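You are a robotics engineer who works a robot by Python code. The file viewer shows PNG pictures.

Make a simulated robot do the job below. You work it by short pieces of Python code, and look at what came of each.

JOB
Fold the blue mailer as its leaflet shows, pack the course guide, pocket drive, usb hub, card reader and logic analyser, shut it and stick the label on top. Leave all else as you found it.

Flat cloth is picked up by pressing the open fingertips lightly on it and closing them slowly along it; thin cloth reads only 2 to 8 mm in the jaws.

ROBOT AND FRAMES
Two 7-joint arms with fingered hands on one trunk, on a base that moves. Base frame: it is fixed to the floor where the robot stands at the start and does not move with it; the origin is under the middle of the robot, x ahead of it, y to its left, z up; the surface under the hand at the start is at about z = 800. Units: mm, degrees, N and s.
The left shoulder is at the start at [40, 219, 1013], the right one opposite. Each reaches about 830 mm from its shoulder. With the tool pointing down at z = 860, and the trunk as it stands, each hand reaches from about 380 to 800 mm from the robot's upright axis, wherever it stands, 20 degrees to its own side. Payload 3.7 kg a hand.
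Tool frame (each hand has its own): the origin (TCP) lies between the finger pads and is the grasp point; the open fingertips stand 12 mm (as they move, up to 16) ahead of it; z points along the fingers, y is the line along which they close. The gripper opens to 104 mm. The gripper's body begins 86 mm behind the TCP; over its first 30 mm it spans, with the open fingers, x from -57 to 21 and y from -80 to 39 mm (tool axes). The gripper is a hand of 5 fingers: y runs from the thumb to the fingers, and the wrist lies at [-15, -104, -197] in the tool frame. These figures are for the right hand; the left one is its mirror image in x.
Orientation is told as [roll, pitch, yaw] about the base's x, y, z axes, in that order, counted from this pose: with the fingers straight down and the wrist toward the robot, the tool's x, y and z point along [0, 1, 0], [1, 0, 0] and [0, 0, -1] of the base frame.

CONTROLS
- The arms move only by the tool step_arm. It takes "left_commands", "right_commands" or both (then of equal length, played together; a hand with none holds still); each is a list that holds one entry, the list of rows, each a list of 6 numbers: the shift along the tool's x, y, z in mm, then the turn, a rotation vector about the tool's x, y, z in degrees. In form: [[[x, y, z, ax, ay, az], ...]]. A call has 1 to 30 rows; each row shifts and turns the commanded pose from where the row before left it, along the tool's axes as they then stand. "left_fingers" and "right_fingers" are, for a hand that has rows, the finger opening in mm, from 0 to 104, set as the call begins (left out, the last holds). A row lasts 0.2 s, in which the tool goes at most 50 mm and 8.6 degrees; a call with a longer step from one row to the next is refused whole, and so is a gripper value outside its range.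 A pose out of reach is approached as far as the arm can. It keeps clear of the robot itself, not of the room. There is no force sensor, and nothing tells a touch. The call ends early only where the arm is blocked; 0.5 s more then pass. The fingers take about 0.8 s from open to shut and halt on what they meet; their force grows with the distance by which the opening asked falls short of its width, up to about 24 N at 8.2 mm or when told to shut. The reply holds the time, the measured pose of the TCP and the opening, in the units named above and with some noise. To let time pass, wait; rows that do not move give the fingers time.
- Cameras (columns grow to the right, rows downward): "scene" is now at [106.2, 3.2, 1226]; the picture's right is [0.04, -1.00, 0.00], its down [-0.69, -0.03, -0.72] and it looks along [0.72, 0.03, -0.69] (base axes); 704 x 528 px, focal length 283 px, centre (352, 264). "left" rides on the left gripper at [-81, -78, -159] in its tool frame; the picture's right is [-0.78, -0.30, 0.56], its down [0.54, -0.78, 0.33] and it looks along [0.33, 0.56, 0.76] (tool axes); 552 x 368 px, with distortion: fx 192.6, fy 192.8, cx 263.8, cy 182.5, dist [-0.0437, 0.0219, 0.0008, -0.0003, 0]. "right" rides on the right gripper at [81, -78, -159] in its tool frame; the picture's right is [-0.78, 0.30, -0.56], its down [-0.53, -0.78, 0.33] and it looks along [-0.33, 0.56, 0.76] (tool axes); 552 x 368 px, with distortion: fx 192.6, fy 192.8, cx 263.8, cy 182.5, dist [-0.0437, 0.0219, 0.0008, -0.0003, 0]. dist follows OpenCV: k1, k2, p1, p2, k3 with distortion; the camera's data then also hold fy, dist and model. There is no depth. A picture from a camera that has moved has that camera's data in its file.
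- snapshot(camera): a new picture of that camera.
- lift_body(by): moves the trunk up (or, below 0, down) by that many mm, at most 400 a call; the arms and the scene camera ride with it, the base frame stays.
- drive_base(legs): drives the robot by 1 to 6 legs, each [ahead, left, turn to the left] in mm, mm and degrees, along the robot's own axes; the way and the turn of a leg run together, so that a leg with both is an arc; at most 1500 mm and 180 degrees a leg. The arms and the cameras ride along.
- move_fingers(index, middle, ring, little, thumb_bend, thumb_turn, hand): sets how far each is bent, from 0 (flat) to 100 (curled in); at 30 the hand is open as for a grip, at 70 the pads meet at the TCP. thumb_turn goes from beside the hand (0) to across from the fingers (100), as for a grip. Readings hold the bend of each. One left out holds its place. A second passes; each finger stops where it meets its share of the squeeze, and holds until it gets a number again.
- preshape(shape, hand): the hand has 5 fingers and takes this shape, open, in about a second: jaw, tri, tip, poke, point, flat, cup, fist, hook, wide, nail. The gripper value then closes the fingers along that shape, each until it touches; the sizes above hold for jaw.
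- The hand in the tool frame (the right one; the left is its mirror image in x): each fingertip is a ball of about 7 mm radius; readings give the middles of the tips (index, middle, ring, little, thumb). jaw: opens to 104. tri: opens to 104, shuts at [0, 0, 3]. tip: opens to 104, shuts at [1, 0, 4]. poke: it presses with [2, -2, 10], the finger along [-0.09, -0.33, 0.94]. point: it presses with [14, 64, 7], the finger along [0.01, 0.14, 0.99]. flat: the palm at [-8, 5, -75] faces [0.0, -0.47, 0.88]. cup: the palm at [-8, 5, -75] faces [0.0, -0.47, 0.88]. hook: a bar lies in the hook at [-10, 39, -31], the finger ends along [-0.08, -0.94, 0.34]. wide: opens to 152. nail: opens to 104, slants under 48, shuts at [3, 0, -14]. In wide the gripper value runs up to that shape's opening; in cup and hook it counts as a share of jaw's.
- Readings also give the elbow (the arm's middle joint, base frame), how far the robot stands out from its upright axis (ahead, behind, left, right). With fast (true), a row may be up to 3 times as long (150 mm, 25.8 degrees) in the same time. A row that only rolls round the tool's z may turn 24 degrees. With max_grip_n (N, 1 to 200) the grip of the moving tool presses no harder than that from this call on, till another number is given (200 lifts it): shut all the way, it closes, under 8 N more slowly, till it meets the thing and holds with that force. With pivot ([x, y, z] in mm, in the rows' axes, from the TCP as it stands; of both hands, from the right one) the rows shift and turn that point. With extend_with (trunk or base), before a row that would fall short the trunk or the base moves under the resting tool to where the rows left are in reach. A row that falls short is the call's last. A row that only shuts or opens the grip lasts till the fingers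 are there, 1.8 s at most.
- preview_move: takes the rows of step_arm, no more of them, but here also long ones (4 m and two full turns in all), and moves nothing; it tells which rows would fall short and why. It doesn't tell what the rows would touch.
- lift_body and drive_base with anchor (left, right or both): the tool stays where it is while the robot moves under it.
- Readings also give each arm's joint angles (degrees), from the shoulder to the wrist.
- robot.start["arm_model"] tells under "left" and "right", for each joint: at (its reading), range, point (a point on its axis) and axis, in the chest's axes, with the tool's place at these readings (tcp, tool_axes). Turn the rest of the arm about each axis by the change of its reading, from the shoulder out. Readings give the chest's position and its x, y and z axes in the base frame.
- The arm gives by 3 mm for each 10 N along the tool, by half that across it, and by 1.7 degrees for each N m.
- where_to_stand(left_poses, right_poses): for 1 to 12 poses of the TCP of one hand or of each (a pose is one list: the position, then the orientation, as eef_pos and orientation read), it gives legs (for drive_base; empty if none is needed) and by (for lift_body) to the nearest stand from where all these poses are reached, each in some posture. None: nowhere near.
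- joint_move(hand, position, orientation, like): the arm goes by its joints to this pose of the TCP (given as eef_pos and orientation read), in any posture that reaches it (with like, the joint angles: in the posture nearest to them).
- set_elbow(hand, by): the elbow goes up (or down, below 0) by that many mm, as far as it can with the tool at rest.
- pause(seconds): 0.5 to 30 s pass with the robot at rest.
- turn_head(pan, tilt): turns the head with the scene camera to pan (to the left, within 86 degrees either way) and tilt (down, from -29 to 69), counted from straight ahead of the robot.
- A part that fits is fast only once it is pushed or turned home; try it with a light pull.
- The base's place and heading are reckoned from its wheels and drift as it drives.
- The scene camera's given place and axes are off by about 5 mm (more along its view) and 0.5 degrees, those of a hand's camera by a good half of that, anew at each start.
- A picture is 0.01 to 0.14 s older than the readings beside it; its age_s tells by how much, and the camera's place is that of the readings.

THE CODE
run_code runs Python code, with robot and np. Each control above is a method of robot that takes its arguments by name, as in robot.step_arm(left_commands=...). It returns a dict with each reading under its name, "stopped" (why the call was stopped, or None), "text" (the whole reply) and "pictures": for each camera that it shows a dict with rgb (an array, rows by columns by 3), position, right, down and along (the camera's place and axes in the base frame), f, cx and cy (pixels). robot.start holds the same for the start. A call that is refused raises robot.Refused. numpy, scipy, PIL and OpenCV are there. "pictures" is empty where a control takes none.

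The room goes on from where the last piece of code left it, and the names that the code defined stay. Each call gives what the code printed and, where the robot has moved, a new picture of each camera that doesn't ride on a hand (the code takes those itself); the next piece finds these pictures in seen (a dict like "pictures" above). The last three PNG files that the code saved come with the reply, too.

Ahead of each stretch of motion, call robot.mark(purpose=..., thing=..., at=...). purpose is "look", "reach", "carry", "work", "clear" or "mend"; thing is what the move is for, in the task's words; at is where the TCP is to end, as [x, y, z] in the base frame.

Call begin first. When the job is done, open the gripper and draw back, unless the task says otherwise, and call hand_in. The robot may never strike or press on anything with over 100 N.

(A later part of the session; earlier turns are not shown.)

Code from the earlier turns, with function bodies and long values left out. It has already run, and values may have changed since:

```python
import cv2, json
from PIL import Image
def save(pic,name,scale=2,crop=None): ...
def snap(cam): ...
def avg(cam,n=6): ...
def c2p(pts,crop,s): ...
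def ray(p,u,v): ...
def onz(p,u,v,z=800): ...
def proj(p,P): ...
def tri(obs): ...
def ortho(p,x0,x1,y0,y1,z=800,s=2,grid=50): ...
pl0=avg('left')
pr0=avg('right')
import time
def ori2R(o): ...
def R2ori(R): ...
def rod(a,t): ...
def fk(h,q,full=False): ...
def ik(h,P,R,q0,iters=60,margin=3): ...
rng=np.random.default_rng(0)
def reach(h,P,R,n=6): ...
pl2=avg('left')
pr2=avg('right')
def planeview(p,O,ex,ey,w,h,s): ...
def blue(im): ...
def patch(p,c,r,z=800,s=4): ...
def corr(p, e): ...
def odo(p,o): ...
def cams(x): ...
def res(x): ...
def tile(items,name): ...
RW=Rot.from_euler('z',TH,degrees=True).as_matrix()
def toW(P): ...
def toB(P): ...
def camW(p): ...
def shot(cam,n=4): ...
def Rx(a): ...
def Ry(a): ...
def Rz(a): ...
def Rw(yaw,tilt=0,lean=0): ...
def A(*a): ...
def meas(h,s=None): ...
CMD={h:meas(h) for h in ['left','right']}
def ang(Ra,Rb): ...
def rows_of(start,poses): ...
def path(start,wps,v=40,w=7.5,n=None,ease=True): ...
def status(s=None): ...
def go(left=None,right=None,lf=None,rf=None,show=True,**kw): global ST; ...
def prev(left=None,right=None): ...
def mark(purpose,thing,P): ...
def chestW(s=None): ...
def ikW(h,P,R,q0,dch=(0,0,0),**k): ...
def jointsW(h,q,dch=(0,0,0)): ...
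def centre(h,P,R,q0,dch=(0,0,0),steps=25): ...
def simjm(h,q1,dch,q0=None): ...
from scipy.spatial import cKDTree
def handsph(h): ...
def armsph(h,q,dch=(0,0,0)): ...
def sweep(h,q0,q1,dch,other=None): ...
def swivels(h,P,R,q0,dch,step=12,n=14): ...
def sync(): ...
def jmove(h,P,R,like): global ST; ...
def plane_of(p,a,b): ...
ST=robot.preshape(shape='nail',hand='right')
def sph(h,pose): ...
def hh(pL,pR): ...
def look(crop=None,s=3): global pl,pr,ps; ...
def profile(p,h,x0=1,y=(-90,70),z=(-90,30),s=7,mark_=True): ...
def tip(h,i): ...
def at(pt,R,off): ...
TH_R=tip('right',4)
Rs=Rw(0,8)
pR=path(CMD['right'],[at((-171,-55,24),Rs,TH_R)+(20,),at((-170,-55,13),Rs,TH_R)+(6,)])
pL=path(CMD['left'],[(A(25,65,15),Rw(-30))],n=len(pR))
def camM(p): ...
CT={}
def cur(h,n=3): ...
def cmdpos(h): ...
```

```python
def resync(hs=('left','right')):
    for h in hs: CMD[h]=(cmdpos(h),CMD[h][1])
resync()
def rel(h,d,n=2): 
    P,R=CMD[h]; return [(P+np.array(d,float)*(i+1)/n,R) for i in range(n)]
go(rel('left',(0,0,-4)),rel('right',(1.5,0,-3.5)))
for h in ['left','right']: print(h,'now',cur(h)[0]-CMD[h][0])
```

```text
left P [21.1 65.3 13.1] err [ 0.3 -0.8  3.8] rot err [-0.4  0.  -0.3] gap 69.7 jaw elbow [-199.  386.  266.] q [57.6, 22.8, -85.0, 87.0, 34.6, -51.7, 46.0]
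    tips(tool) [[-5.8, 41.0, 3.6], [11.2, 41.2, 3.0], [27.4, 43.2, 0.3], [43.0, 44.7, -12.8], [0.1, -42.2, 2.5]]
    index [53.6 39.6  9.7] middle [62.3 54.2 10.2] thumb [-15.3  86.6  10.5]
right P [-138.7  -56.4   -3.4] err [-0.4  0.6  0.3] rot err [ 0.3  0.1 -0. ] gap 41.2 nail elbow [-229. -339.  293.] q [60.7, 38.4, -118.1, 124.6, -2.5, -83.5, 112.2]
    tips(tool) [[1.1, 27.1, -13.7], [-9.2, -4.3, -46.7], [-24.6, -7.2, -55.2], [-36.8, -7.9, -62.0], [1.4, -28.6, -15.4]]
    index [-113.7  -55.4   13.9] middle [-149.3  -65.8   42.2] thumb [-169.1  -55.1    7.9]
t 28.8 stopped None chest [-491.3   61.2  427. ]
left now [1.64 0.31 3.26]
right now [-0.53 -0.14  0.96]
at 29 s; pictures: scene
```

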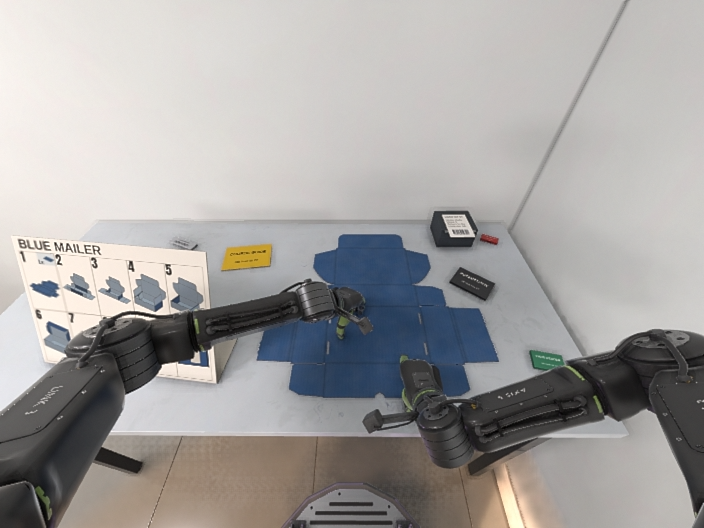

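```python
def arcF(phi,r,v=-55): return A(-82-r*np.cos(np.radians(phi)),v,2+r*np.sin(np.radians(phi)))
mark('work','front wall of the blue mailer',at(arcF(28,78),Rs,TH_R)[0])
go(right=[at(q,Rs,TH_R) for q in [(-167,-55.5,6.3),(-163,-55.3,6.3),(-159.5,-55,6.5)]])
pr=shot('right'); a1=pr
go(right=[at(arcF(f,78),Rs,TH_R) for f in [6,10,16,22,27]])
look()
tile([(a1,(130,130,330,300),4),(pr,(130,130,330,300),4)],'b.png')
```

```text
left P [21.6 65.7 13.2] err [ 0.9 -0.4  3.9] rot err [-0.4 -0.  -0.1] gap 67.7 jaw elbow [-200.  386.  270.] q [57.7, 22.8, -85.0, 86.7, 34.8, -51.7, 45.9]
    tips(tool) [[-5.8, 41.0, 3.6], [11.2, 41.2, 3.0], [27.4, 43.2, 0.3], [43.0, 44.7, -12.8], [0.5, -40.0, 3.3]]
    index [54.2 40.1  9.8] middle [62.9 54.7 10.3] thumb [-12.7  86.1   9.8]
right P [-130.7  -54.9   -3.7] err [-1.7  1.5  1.1] rot err [0.4 0.3 0.3] gap 41.2 nail elbow [-231. -341.  294.] q [61.2, 38.2, -117.3, 123.3, -1.3, -81.9, 111.4]
    tips(tool) [[1.1, 27.1, -13.7], [-9.2, -4.3, -46.7], [-24.6, -7.2, -55.2], [-36.8, -7.9, -62.0], [1.8, -28.6, -15.2]]
    index [-105.7  -53.8   13.5] middle [-141.2  -64.5   41.9] thumb [-161.1  -53.4    7.5]
t 29.9 stopped None chest [-491.7   60.3  428. ]
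left P [22.8 65.6 13.8] err [ 2.1 -0.5  4.5] rot err [-0.4 -0.  -0.1] gap 67.8 jaw elbow [-197.  386.  266.] q [57.7, 22.8, -85.0, 87.0, 34.7, -51.9, 46.0]
    tips(tool) [[-5.8, 41.0, 3.6], [11.2, 41.2, 3.0], [27.4, 43.2, 0.3], [43.0, 44.7, -12.8], [0.5, -40.0, 3.3]]
    index [55.4 40.  10.4] middle [64.1 54.7 10.9] thumb [-11.5  86.1  10.4]
right P [-122.3  -55.9   25.3] err [-1.3  0.5 -0.8] rot err [0.3 0.1 0.1] gap 40.6 nail elbow [-223. -345.  312.] q [65.5, 39.5, -116.1, 127.3, 2.9, -83.5, 109.7]
    tips(tool) [[1.1, 27.1, -13.7], [-9.2, -4.3, -46.7], [-24.6, -7.2, -55.2], [-36.8, -7.9, -62.0], [2.0, -27.5, -15.1]]
    index [-97.3 -54.9  42.6] middle [-133.   -65.4   70.9] thumb [-151.6  -54.1   36.5]
t 31.4 stopped None chest [-490.8   61.4  426.5]
at 31 s; pictures: scene, a.png, c.png, b.png
```

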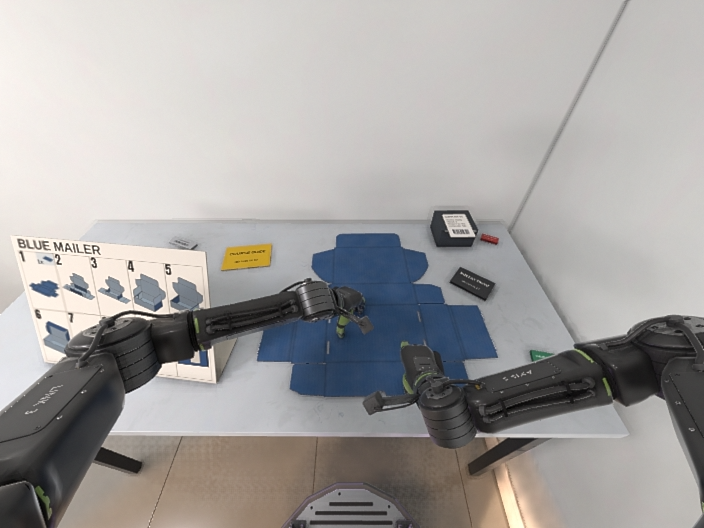

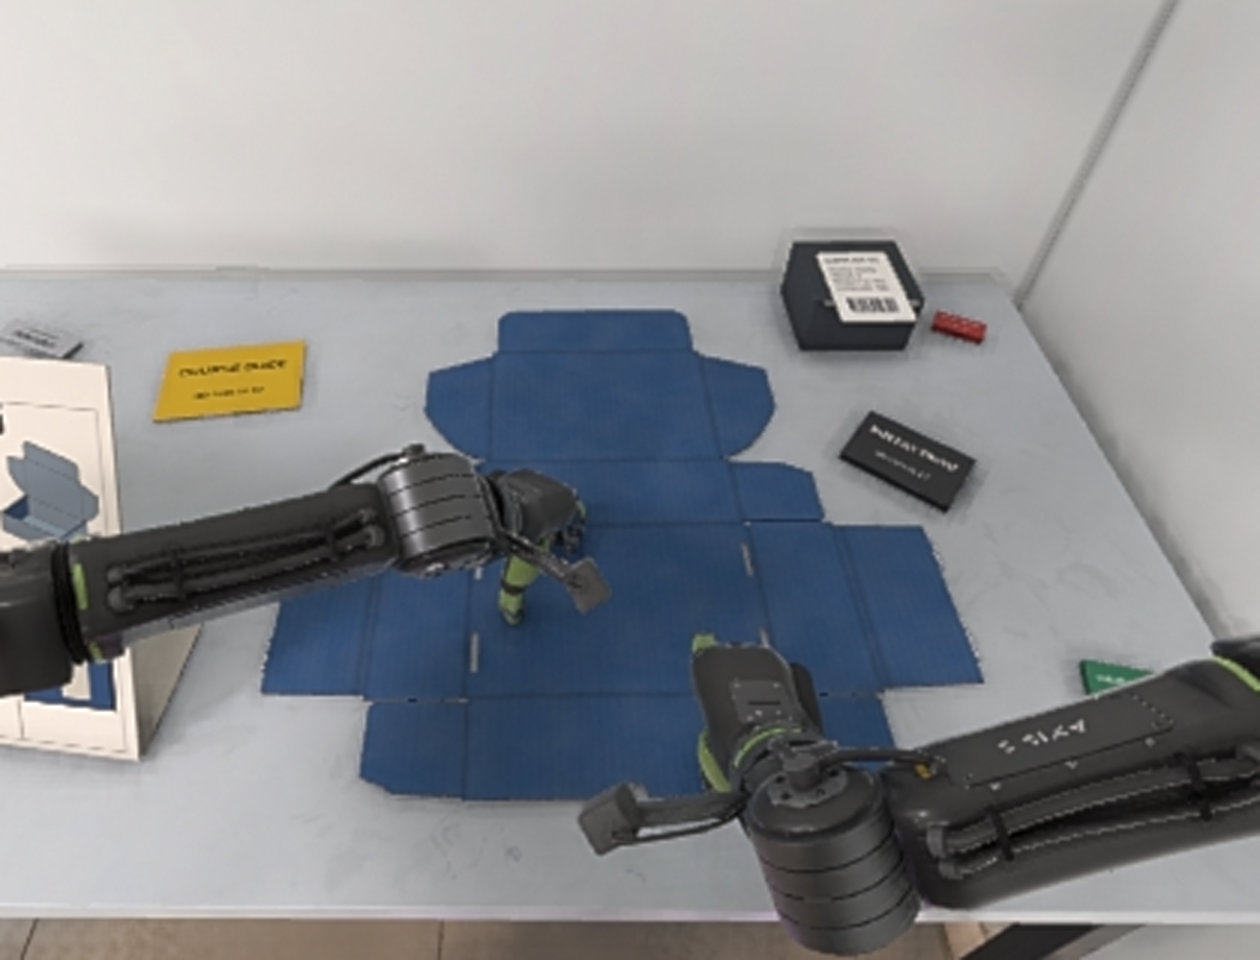

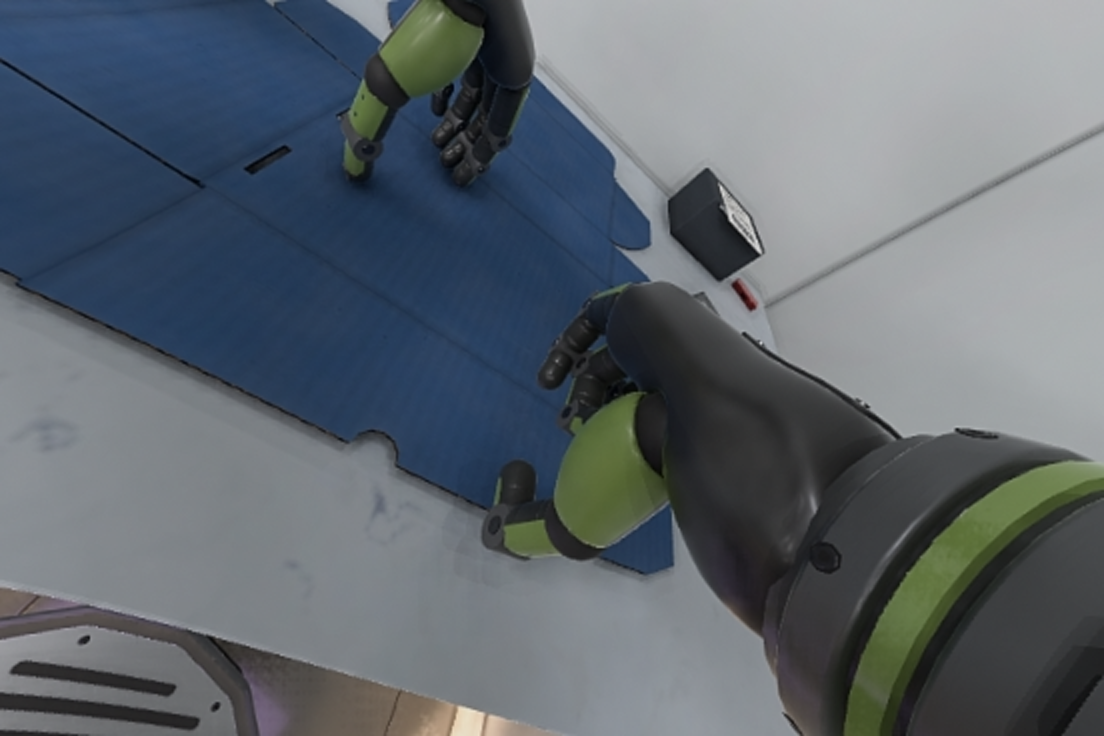

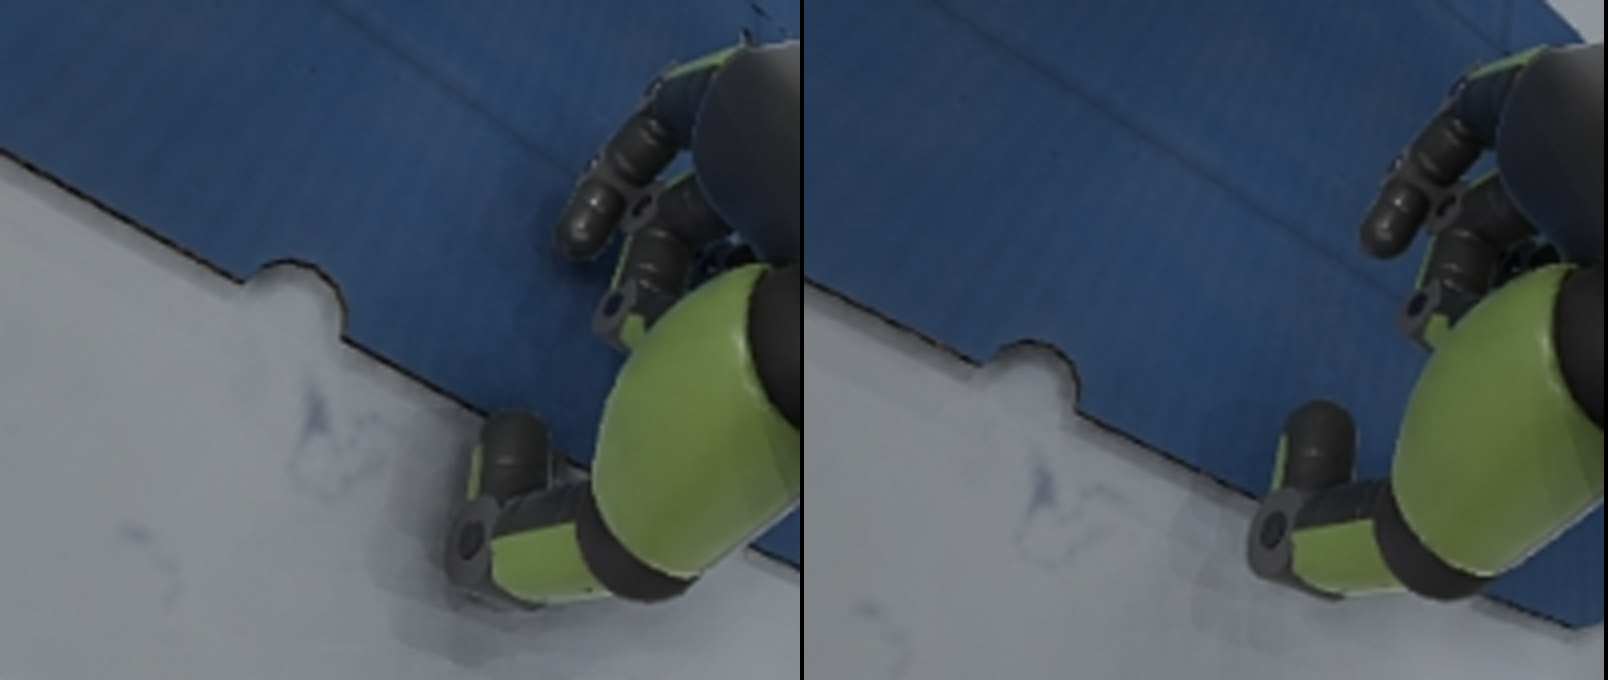

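```python
ZT=2.7
def mir(P): return [(u,-v) for u,v in P][::-1]
notch_=[(-159+10.5*np.sin(t),10.5*np.cos(t)) for t in np.linspace(0,np.pi,7)]
PAN={ # name: (parent, hinge point, hinge axis, outline)
'base':(None,None,None,[(-82,-125.5),(82,-125.5),(82,125.5),(-82,125.5)]),
'F':('base',(-82,0),(0,1,0),[(-82,-122.5),(-82,122.5),(-159,122.5)]+notch_+[(-159,-122.5)]),
'B':('base',(82,0),(0,-1,0),[(82,-122.5),(160,-122.5),(160,122.5),(82,122.5)]),
'lid':('B',(160,0),(0,-1,0),[(160,-114),(319.5,-114),(319.5,114),(160,114)]),
'tuck':('lid',(319.5,0),(0,-1,0),[(319.5,-109),(373,-109),(385,-104),(391,-92),(391,92),(385,104),(373,109),(319.5,109)])}
for sd_,sg in (('L',1),('R',-1)):
    f=lambda P:[(u,v*sg) for u,v in P]
    PAN['eF'+sd_]=('F',(0,122.5*sg),(sg,0,0),f([(-85,122.5),(-85,195),(-89,199),(-141,199),(-153,174),(-157,122.5)]))
    PAN['eB'+sd_]=('B',(0,122.5*sg),(sg,0,0),f([(85,122.5),(85,195),(89,199),(141,199),(153,174),(157,122.5)]))
    PAN['o'+sd_]=('base',(0,125.5*sg),(sg,0,0),f([(-83,125.5),(83,125.5),(83,203.5),(-83,203.5)]))
    PAN['s'+sd_]=('o'+sd_,(0,203.5*sg),(sg,0,0),f([(-79,203.5),(79,203.5),(79,209.5),(-79,209.5)]))
    PAN['i'+sd_]=('s'+sd_,(0,209.5*sg),(sg,0,0),f([(-79,209.5),(79,209.5),(75.5,285.5),(-75.5,285.5)]))
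    PAN['w'+sd_]=('lid',(0,114*sg),(sg,0,0),f([(162,114),(166,133),(178,150),(200,168),(232,183),(289,183),(313,114)]))
BOX=dict(u=0.,v=0.,yaw=0.,**{k:0. for k in PAN if k!='base'})
def frames(b):
    T_={}
    for k,(par,hp,ax,_) in PAN.items():
        if par is None: T_[k]=(Rz(b['yaw']),A(b['u'],b['v'],0))
        else:
            Rp,tp=T_[par]; Rl=rod(A(*ax),np.radians(b[k])); h_=A(*hp,HZ); T_[k]=(Rp@Rl,Rp@(h_-Rl@h_)+tp)
    return T_
HZ=1.3
def polys(b,z=None):
    T_=frames(b); return {k:np.c_[np.array(PAN[k][3],float),np.full(len(PAN[k][3]),ZT if z is None else z)]@T_[k][0].T+T_[k][1] for k in PAN}
def pt(k,u,v,z=1.3,b=None):
    R,t=frames(b or BOX)[k]; return R@A(u,v,z)+t
def outline(b,step=3,z=None,keys=None):
    out=[]
    for k,P in polys(b,z).items():
        if keys and k not in keys: continue
        Q=np.array(PAN[k][3],float)
        for i in range(len(P)):
            j=(i+1)%len(P); n=max(1,int(np.linalg.norm(Q[j]-Q[i])/step)); out.append(P[i]+(P[j]-P[i])*np.arange(n)[:,None]/n)
    return np.vstack(out)
def vis(p,P):
    d=P-p['position']; z=d@p['along']; return (z>10)&(np.linalg.norm(d,axis=1)<z*2.3)
def overlay(p,b=None,s=3,crop=None,extra=None):
    crop=crop or (0,0,p['rgb'].shape[1],p['rgb'].shape[0])
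    im=cv2.resize(p['rgb'][crop[1]:crop[3],crop[0]:crop[2]],None,fx=s,fy=s,interpolation=cv2.INTER_CUBIC)
    im=(255*(im/255.)**.75).astype(np.uint8)
    for P,col in ((outline(b or BOX,3,1.5),(255,60,0)),(extra,(0,255,255))):
        if P is None: continue
        P=np.atleast_2d(P); P=P[vis(p,P)]
        for x_,y_ in (proj(p,P)-crop[:2]+.5)*s-.5:
            if 0<=x_<im.shape[1] and 0<=y_<im.shape[0]: cv2.circle(im,(int(round(x_)),int(round(y_))),1,col,-1)
    return im
def edgepts(p):
    im=cv2.resize(p['rgb'],None,fx=3,fy=3,interpolation=cv2.INTER_CUBIC); f=im.astype(float); bl=blue(im); lum=f.mean(2)
    m=((bl>.2)&(f[...,2]>35)).astype(np.uint8); m=cv2.morphologyEx(m,cv2.MORPH_OPEN,np.ones((5,5)))
    light=((lum>95)&(np.abs(bl)<.1)).astype(np.uint8); light=cv2.morphologyEx(light,cv2.MORPH_OPEN,np.ones((7,7)))
    e=cv2.Canny(cv2.GaussianBlur(im[...,0],(0,0),2),25,60)>0
    e&=cv2.dilate(m,np.ones((11,11)))>0; e&=cv2.dilate(light,np.ones((11,11)))>0
    y_,x_=np.nonzero(e); return (np.c_[x_,y_][::3]+.5)/3-.5
def fit(pics,keys,b=None,gate=8,verbose=True):
    b=dict(b or BOX); E=[edgepts(p) for p in pics]
    def dist(xv):
        bb={**b,**dict(zip(keys,xv))}; O=outline(bb,.7,1.5); out=[]
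        for p,e in zip(pics,E):
            Q=O[vis(p,O)]; out.append(cKDTree(proj(p,Q)).query(e)[0] if len(e) and len(Q) else np.full(len(e),99.))
        return out
    xv=np.array([b[k] for k in keys])
    for g in (gate,gate/2,2):
        E=[e[d<g*1.5] for e,d in zip(E,dist(xv))]
        from scipy.optimize import minimize
        cost=lambda xv:np.log1p((np.concatenate(dist(xv))/(g/3))**2).sum()
        xv=minimize(cost,xv,method='Powell',options=dict(xtol=.05,ftol=2e-3,maxiter=3,direc=np.eye(len(xv))*g/4)).x; xv=np.atleast_1d(xv)
    d=dist(xv); b.update({k:float(v) for k,v in zip(keys,xv)})
    if verbose: print({k:round(b[k],1) for k in keys},'n',[len(x_) for x_ in d],'median px',[round(float(np.median(x_)),2) for x_ in d if len(x_)])
    return b
t=time.time()
for p in (ps,pl,pr): fit([p],['u','v','yaw'])
BOX=fit([ps,pl,pr],['u','v','yaw']); print(time.time()-t)
def show(crop=(230,200,540,420),s=4):
    Image.fromarray(overlay(ps,s=s,crop=crop)).save('a.png'); Image.fromarray(overlay(pl,s=2)).save('b.png'); Image.fromarray(overlay(pr,s=2)).save('c.png')
show()
```

```text
{'u': 4.6, 'v': 0.3, 'yaw': 1.2} n [605] median px [0.36]
{'u': 11.1, 'v': 1.0, 'yaw': 0.2} n [448] median px [0.38]
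{'u': 1.9, 'v': 1.2, 'yaw': 1.3} n [342] median px [0.44]
{'u': 5.1, 'v': -0.0, 'yaw': 1.2} n [605, 455, 323] median px [0.37, 1.13, 0.77]
8.955549478530884
at 31 s; pictures: a.png, b.png, c.png
```

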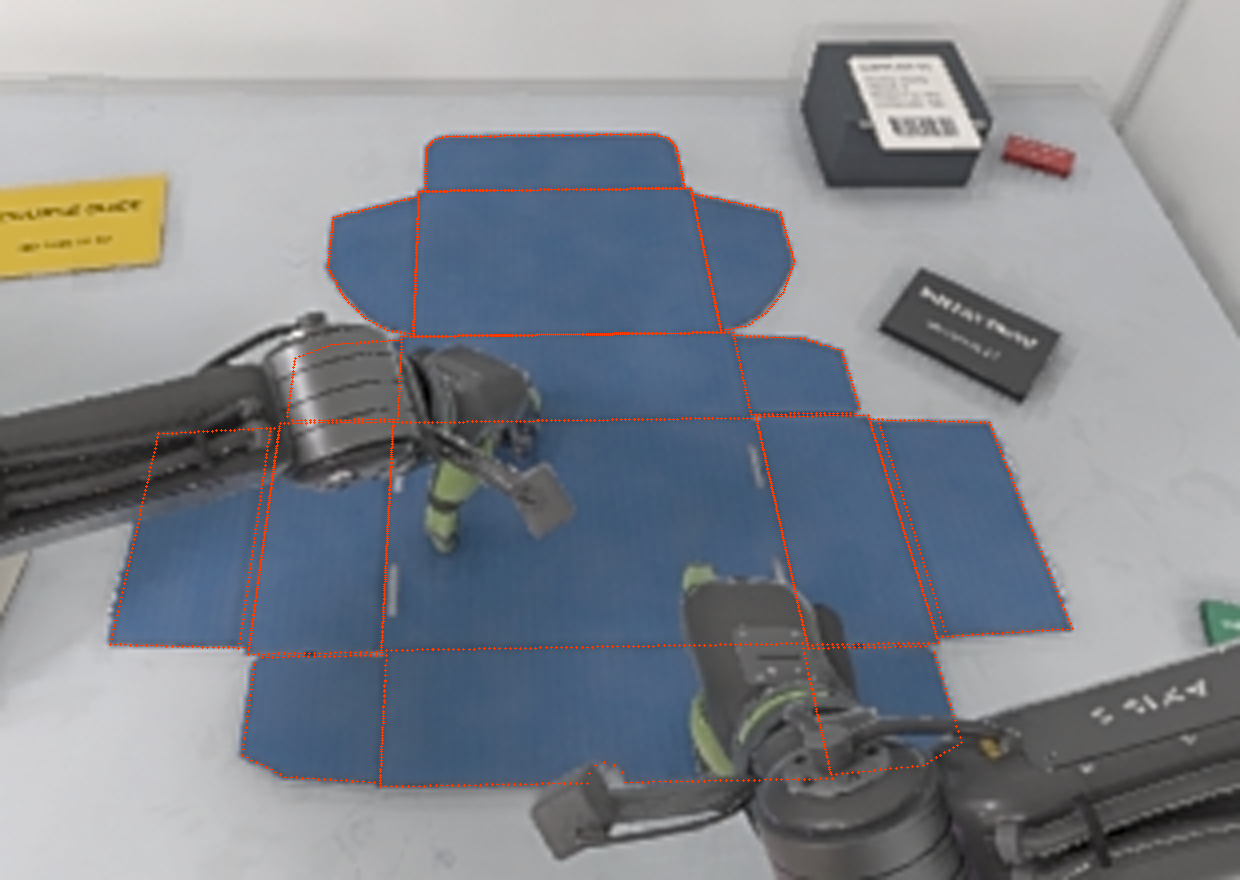

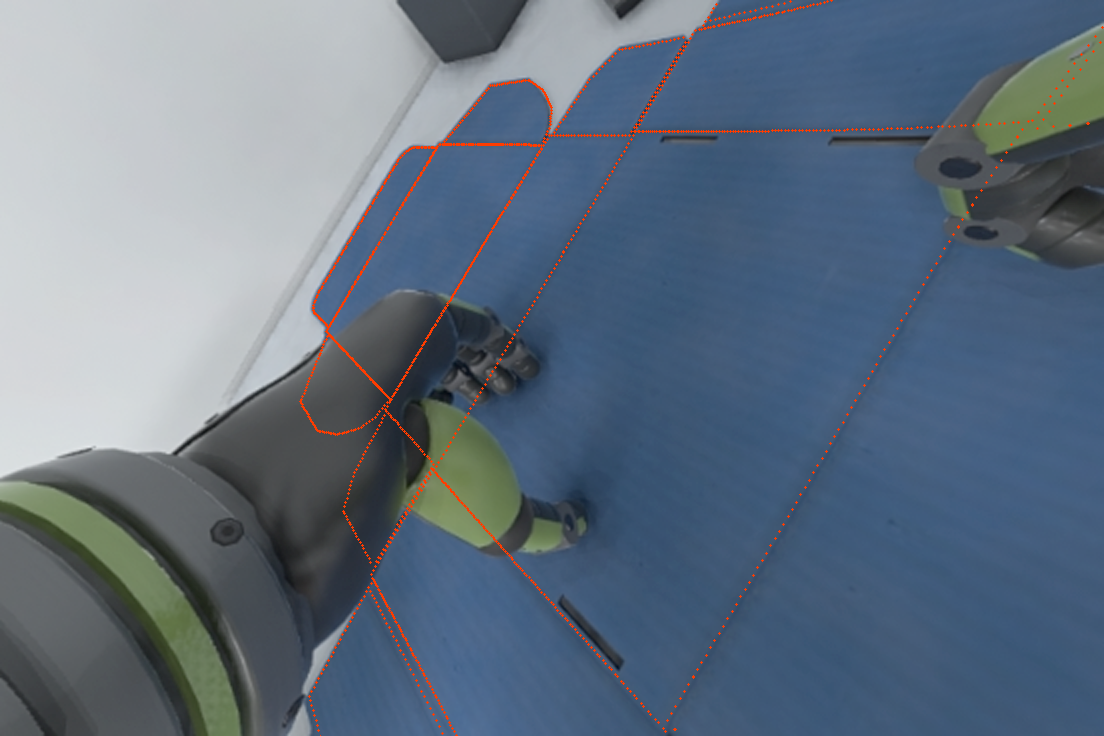

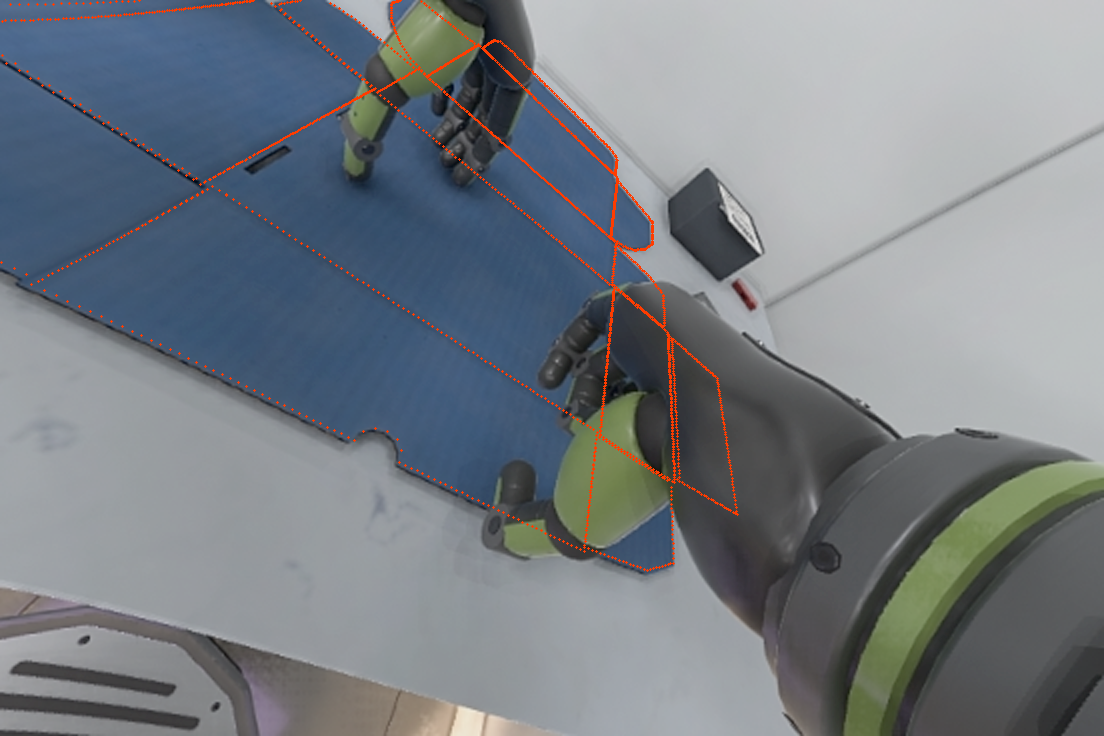

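```python
i1=ortho(a1,-185,-135,-80,20,z=2.7,s=12,grid=5); i2=ortho(a1,-185,-135,-80,20,z=0,s=12,grid=5)
f=lambda im:(255*(im/255.)**.6).astype(np.uint8)
Image.fromarray(f(np.vstack([i1,i2]))).save('a.png')
tile([(dict(rgb=f(pl2['rgb'])),(265,245,315,305),14),(dict(rgb=f(pr2['rgb'])),(220,245,270,305),14)],'b.png')
tile([(dict(rgb=f(pr['rgb'])),(160,50,260,105),12)],'c.png')
```

```text
at 31 s; pictures: a.png, b.png, c.png
```

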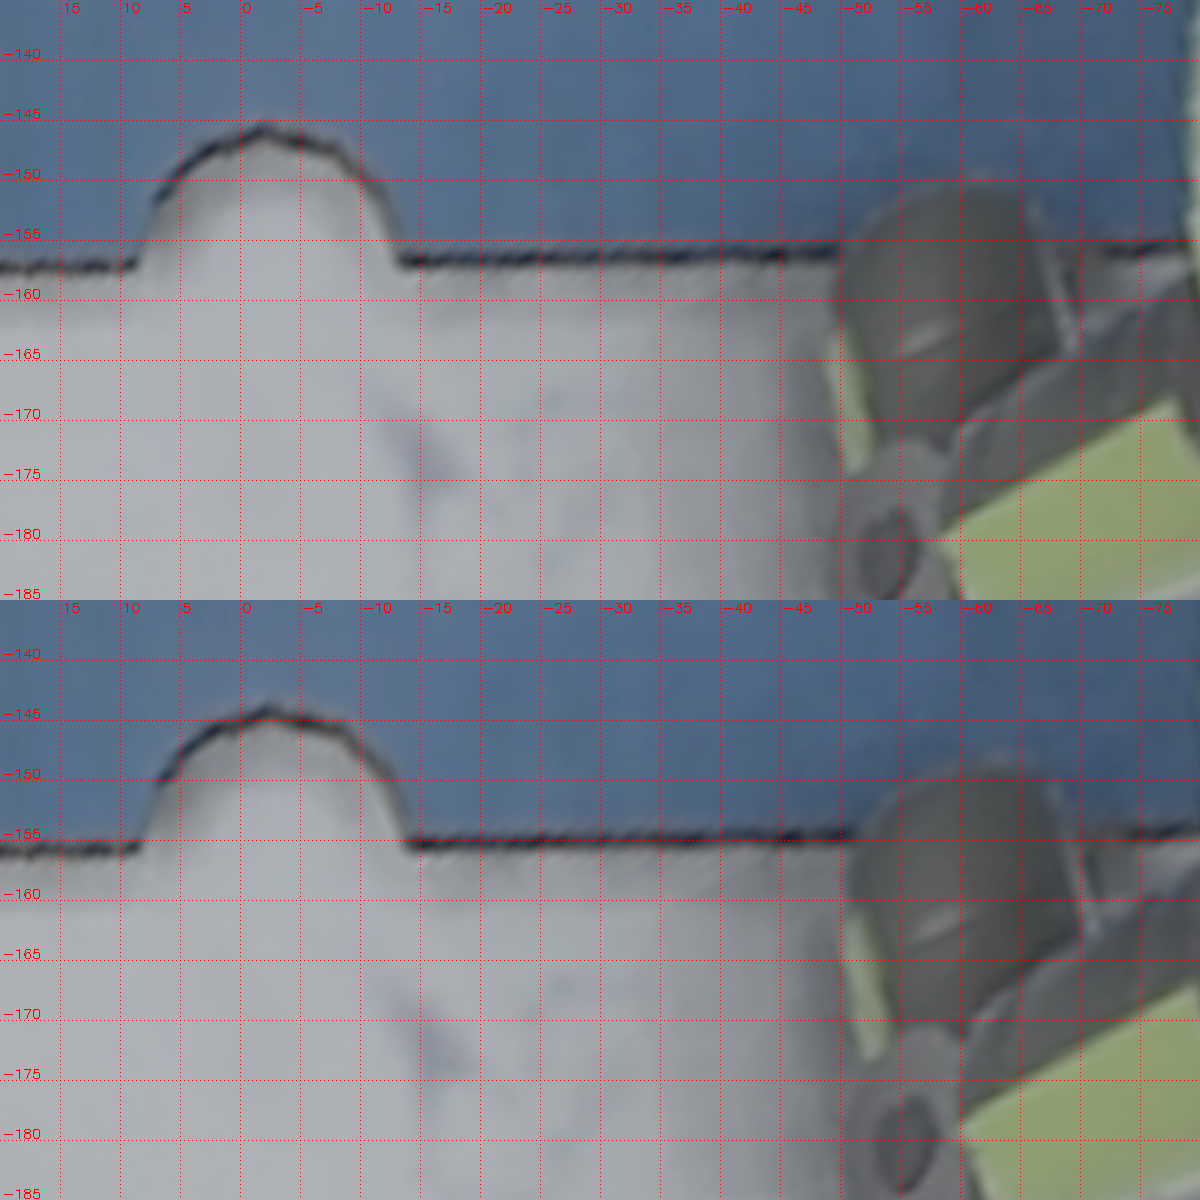

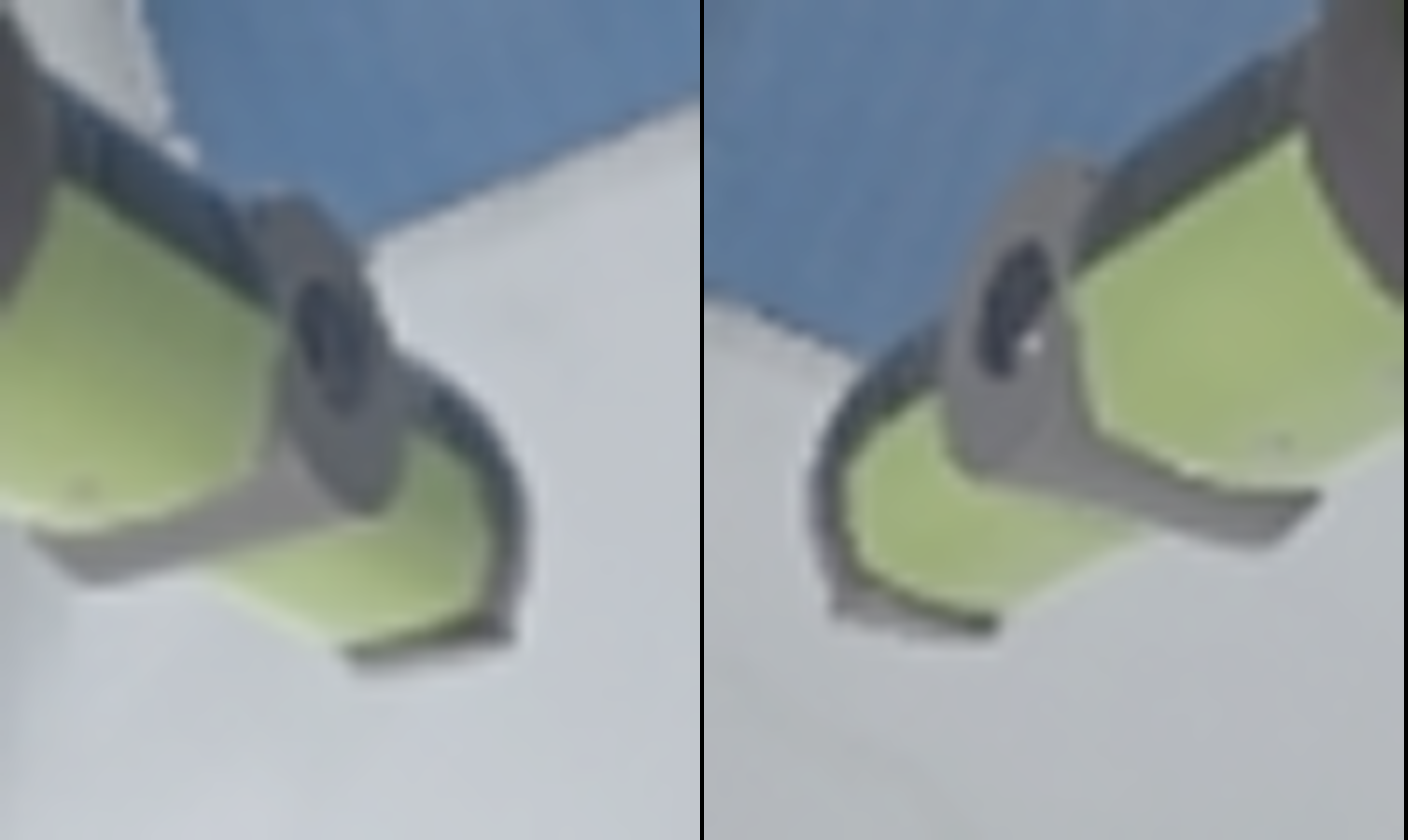

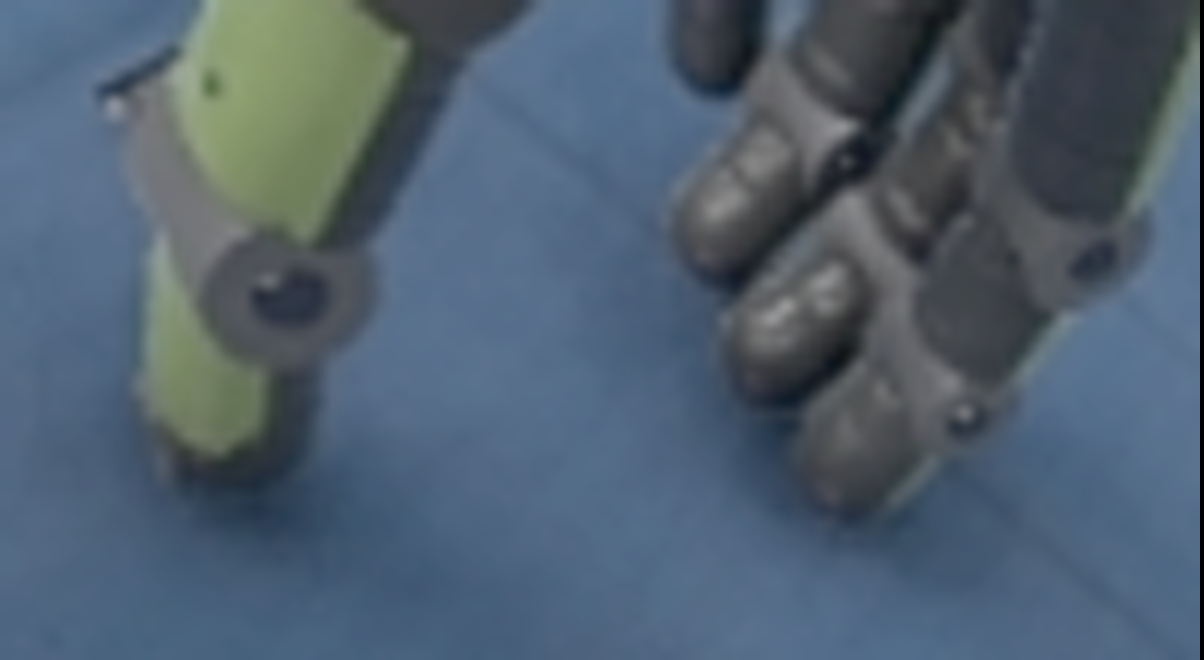

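```python
BOX.update(u=3.5,v=0.,yaw=1.2)
mark('mend','front wall of the blue mailer',(-130,-28,0))
Rs=Rw(1,18); TH_R=tip('right',4)
pR=path(CMD['right'],[at((-166,-36,18),Rs,TH_R)+(14,),at((-167,-30,5.8),Rs,TH_R)+(6,)])
go(rel('left',(0,0,-5),len(pR)),pR)
go(right=[at(q,Rs,TH_R) for q in [(-164,-30,5.8),(-160,-30,5.8),(-157,-30,5.8)]])
for h in ['left','right']: print(h,'now',cur(h)[0]-CMD[h][0])
a1=shot('right')
Image.fromarray(f(ortho(a1,-185,-125,-60,40,z=2.7,s=12,grid=5))).save('a.png'); save(a1,'b.png',2)
```

```text
left P [23.1 66.6 14. ] err [2.3 0.5 9.7] rot err [-0.4 -0.  -0.2] gap 67.2 jaw elbow [-196.  385.  266.] q [57.7, 22.5, -84.9, 86.2, 35.0, -51.5, 45.6]
    tips(tool) [[-5.8, 41.0, 3.6], [11.2, 41.2, 3.0], [27.4, 43.2, 0.3], [43.0, 44.7, -12.8], [0.3, -40.2, 2.7]]
    index [55.6 41.  10.6] middle [64.3 55.6 11.1] thumb [-11.6  87.   11.2]
right P [-136.8  -29.7    3. ] err [-0.6  1.7  3.1] rot err [-0.1  0.1  0.4] gap 40.6 nail elbow [-228. -313.  268.] q [56.8, 32.6, -119.9, 122.7, -14.3, -91.7, 114.1]
    tips(tool) [[1.1, 27.1, -13.7], [-9.2, -4.3, -46.7], [-24.6, -7.2, -55.2], [-36.8, -7.9, -62.0], [1.5, -27.0, -14.9]]
    index [-115.2  -28.1   24.4] middle [-155.   -39.3   46.1] thumb [-167.1  -29.     8.9]
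t 32.8 stopped None chest [-492.5   62.4  427.2]
left P [22.8 64.7 14.9] err [ 2.1 -1.4 10.6] rot err [-0.3 -0.1 -0.3] gap 67.3 jaw elbow [-199.  385.  269.] q [57.6, 22.4, -85.0, 85.9, 34.7, -51.4, 45.6]
    tips(tool) [[-5.8, 41.0, 3.6], [11.2, 41.2, 3.0], [27.4, 43.2, 0.3], [43.0, 44.7, -12.8], [1.0, -41.2, 2.9]]
    index [55.3 39.  11.5] middle [64.1 53.6 12. ] thumb [-12.3  86.3  11.9]
right P [-129.8  -31.8    1.9] err [-3.6 -0.3  2. ] rot err [-0.1  0.9  0.6] gap 41.6 nail elbow [-223. -314.  272.] q [57.9, 32.6, -120.0, 121.5, -12.8, -89.8, 114.3]
    tips(tool) [[1.1, 27.1, -13.7], [-9.2, -4.3, -46.7], [-24.6, -7.2, -55.2], [-36.8, -7.9, -62.0], [2.1, -29.9, -15.7]]
    index [-107.9  -30.    23. ] middle [-147.3  -41.4   45.3] thumb [-163.   -30.6    8.1]
t 33.9 stopped None chest [-494.    61.8  428.7]
left now [3.63 0.91 9.61]
right now [-2.77 -0.08  3.71]
at 34 s; pictures: scene, a.png, b.png
```

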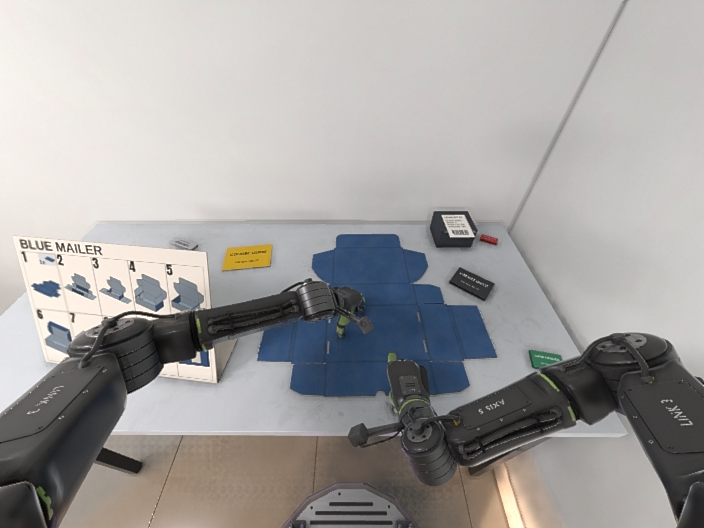

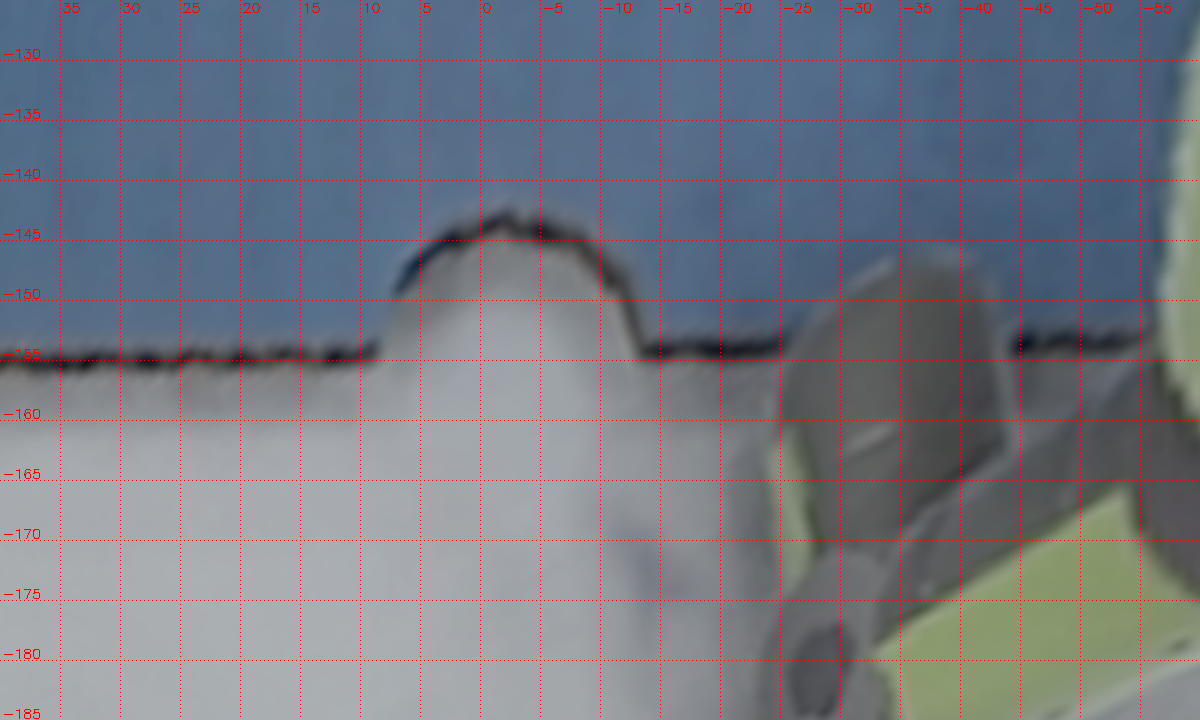

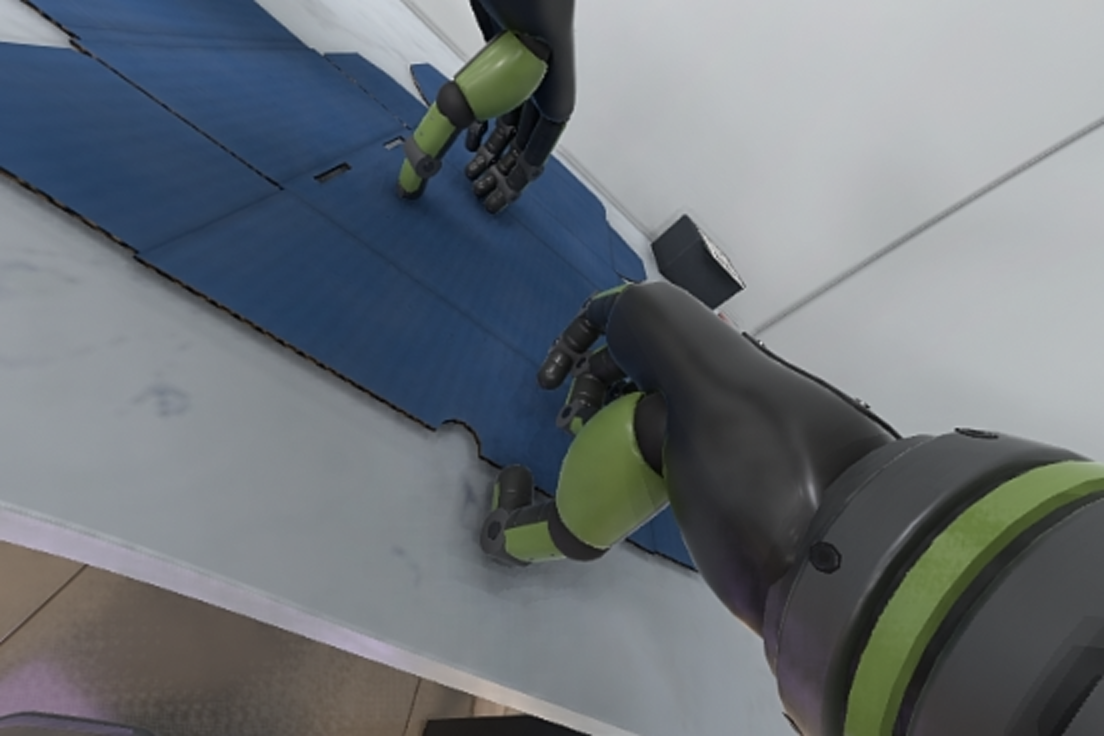

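```python
go(right=[at(q,Rs,TH_R) for q in [(-156.5,-30,8.5),(-156,-30,11.5),(-155.3,-30,15),(-154.2,-30,19),(-153,-30,23)]])
a1=shot('right')
tile([(dict(rgb=f(a1['rgb'])),(100,130,370,320),5)],'a.png')
```

```text
left P [24.5 64.7 13.4] err [ 3.8 -1.4  9.1] rot err [-0.3 -0.1 -0.3] gap 68.0 jaw elbow [-199.  385.  269.] q [57.6, 22.4, -85.0, 86.2, 34.6, -51.6, 45.7]
    tips(tool) [[-5.6, 42.0, 3.9], [11.2, 41.2, 3.0], [27.4, 43.2, 0.3], [43.0, 44.7, -12.8], [1.0, -41.2, 2.9]]
    index [58.  38.7  9.7] middle [65.8 53.6 10.5] thumb [-10.5  86.3  10.4]
right P [-122.6  -32.1   18.2] err [-0.4 -0.7  1.1] rot err [-0.1  0.1  0.4] gap 40.7 nail elbow [-222. -317.  279.] q [59.1, 33.4, -118.6, 123.7, -11.9, -90.9, 112.8]
    tips(tool) [[1.1, 27.1, -13.7], [-9.2, -4.3, -46.7], [-24.6, -7.2, -55.2], [-36.8, -7.9, -62.0], [1.7, -28.2, -15.5]]
    index [-101.   -30.5   39.6] middle [-140.8  -41.7   61.3] thumb [-154.2  -31.2   24.3]
t 35.3 stopped None chest [-492.1   61.2  428.1]
at 35 s; pictures: scene, a.png
```

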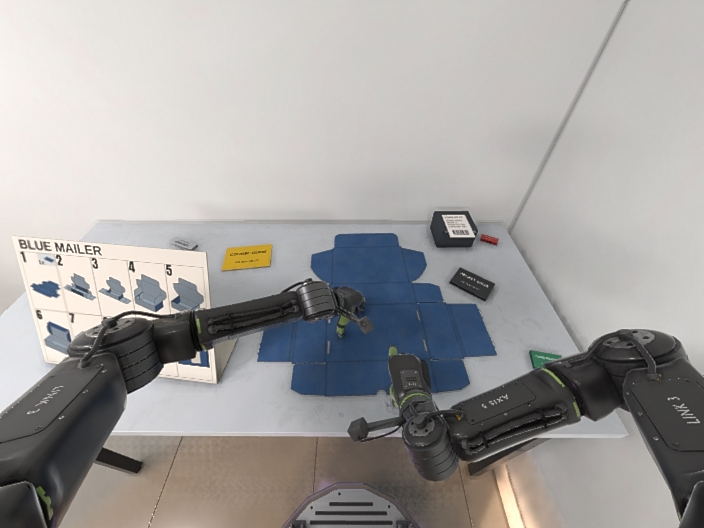

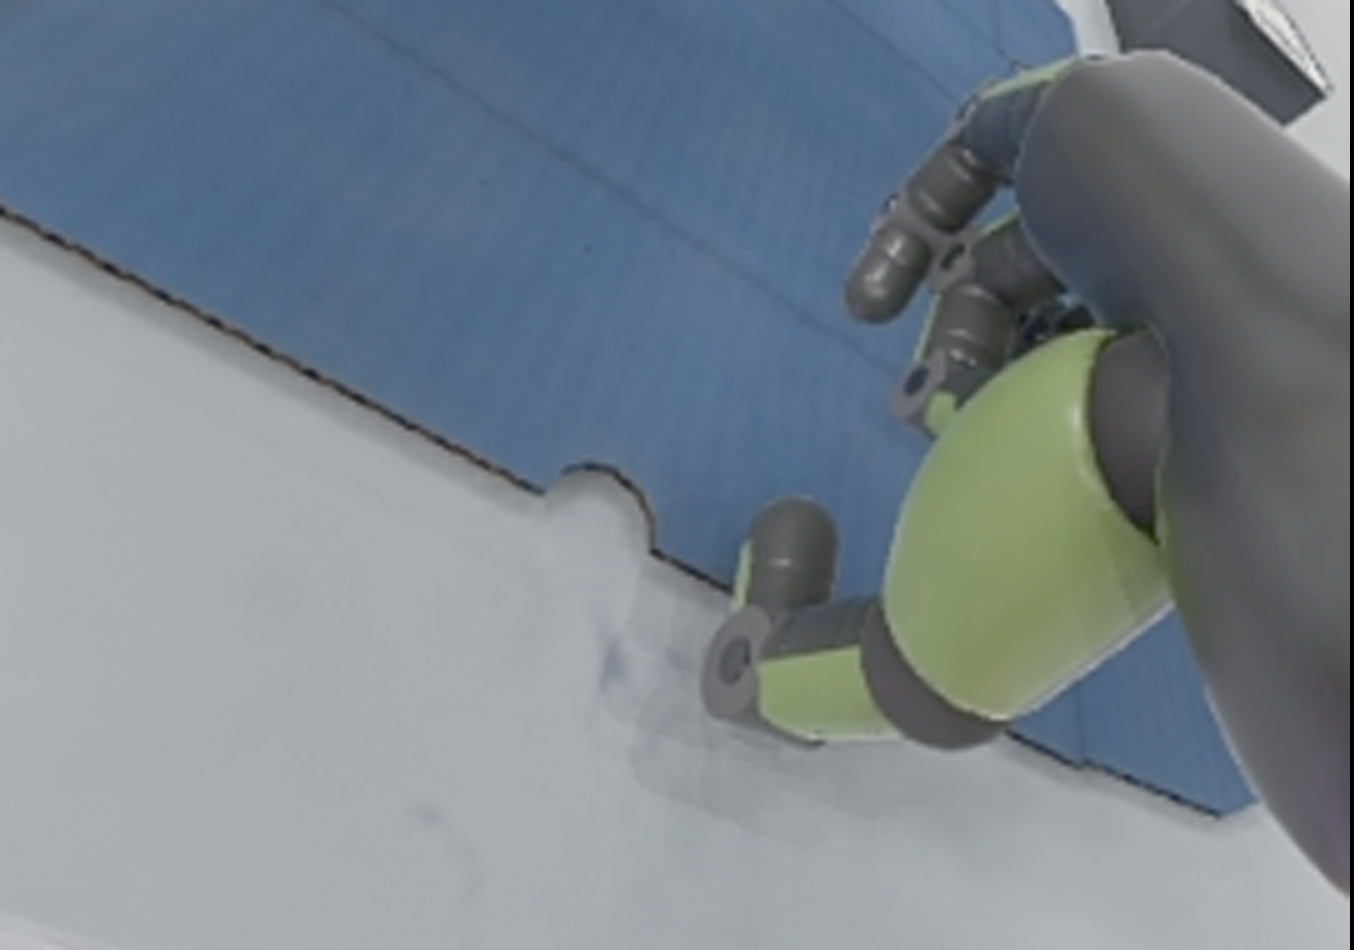

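```python
ps=shot('scene'); pl=shot('left'); pr=shot('right',8)
BOX=fit([ps],['u','v','yaw']); fit([pr],['u','v','yaw'])
# the edge face, seen on its own upright plane
O=pt('F',-159,200,12); ex=Rz(BOX['yaw'])@A(0,-1,0)
im=planeview(pr,O,ex,A(0,0,-1),220,24,7)
for z in (0,3): im[int((12-z)*7),::6]=(255,0,0)
Image.fromarray(np.vstack([f(im),f(ortho(pr,-185,-125,-20,200,z=2.7,s=7,grid=10))[:,:im.shape[1]]])).save('a.png')
```

```text
{'u': 7.6, 'v': 0.6, 'yaw': 2.0} n [675] median px [0.37]
{'u': 5.4, 'v': 2.1, 'yaw': 1.7} n [431] median px [0.33]
at 35 s; pictures: a.png
```

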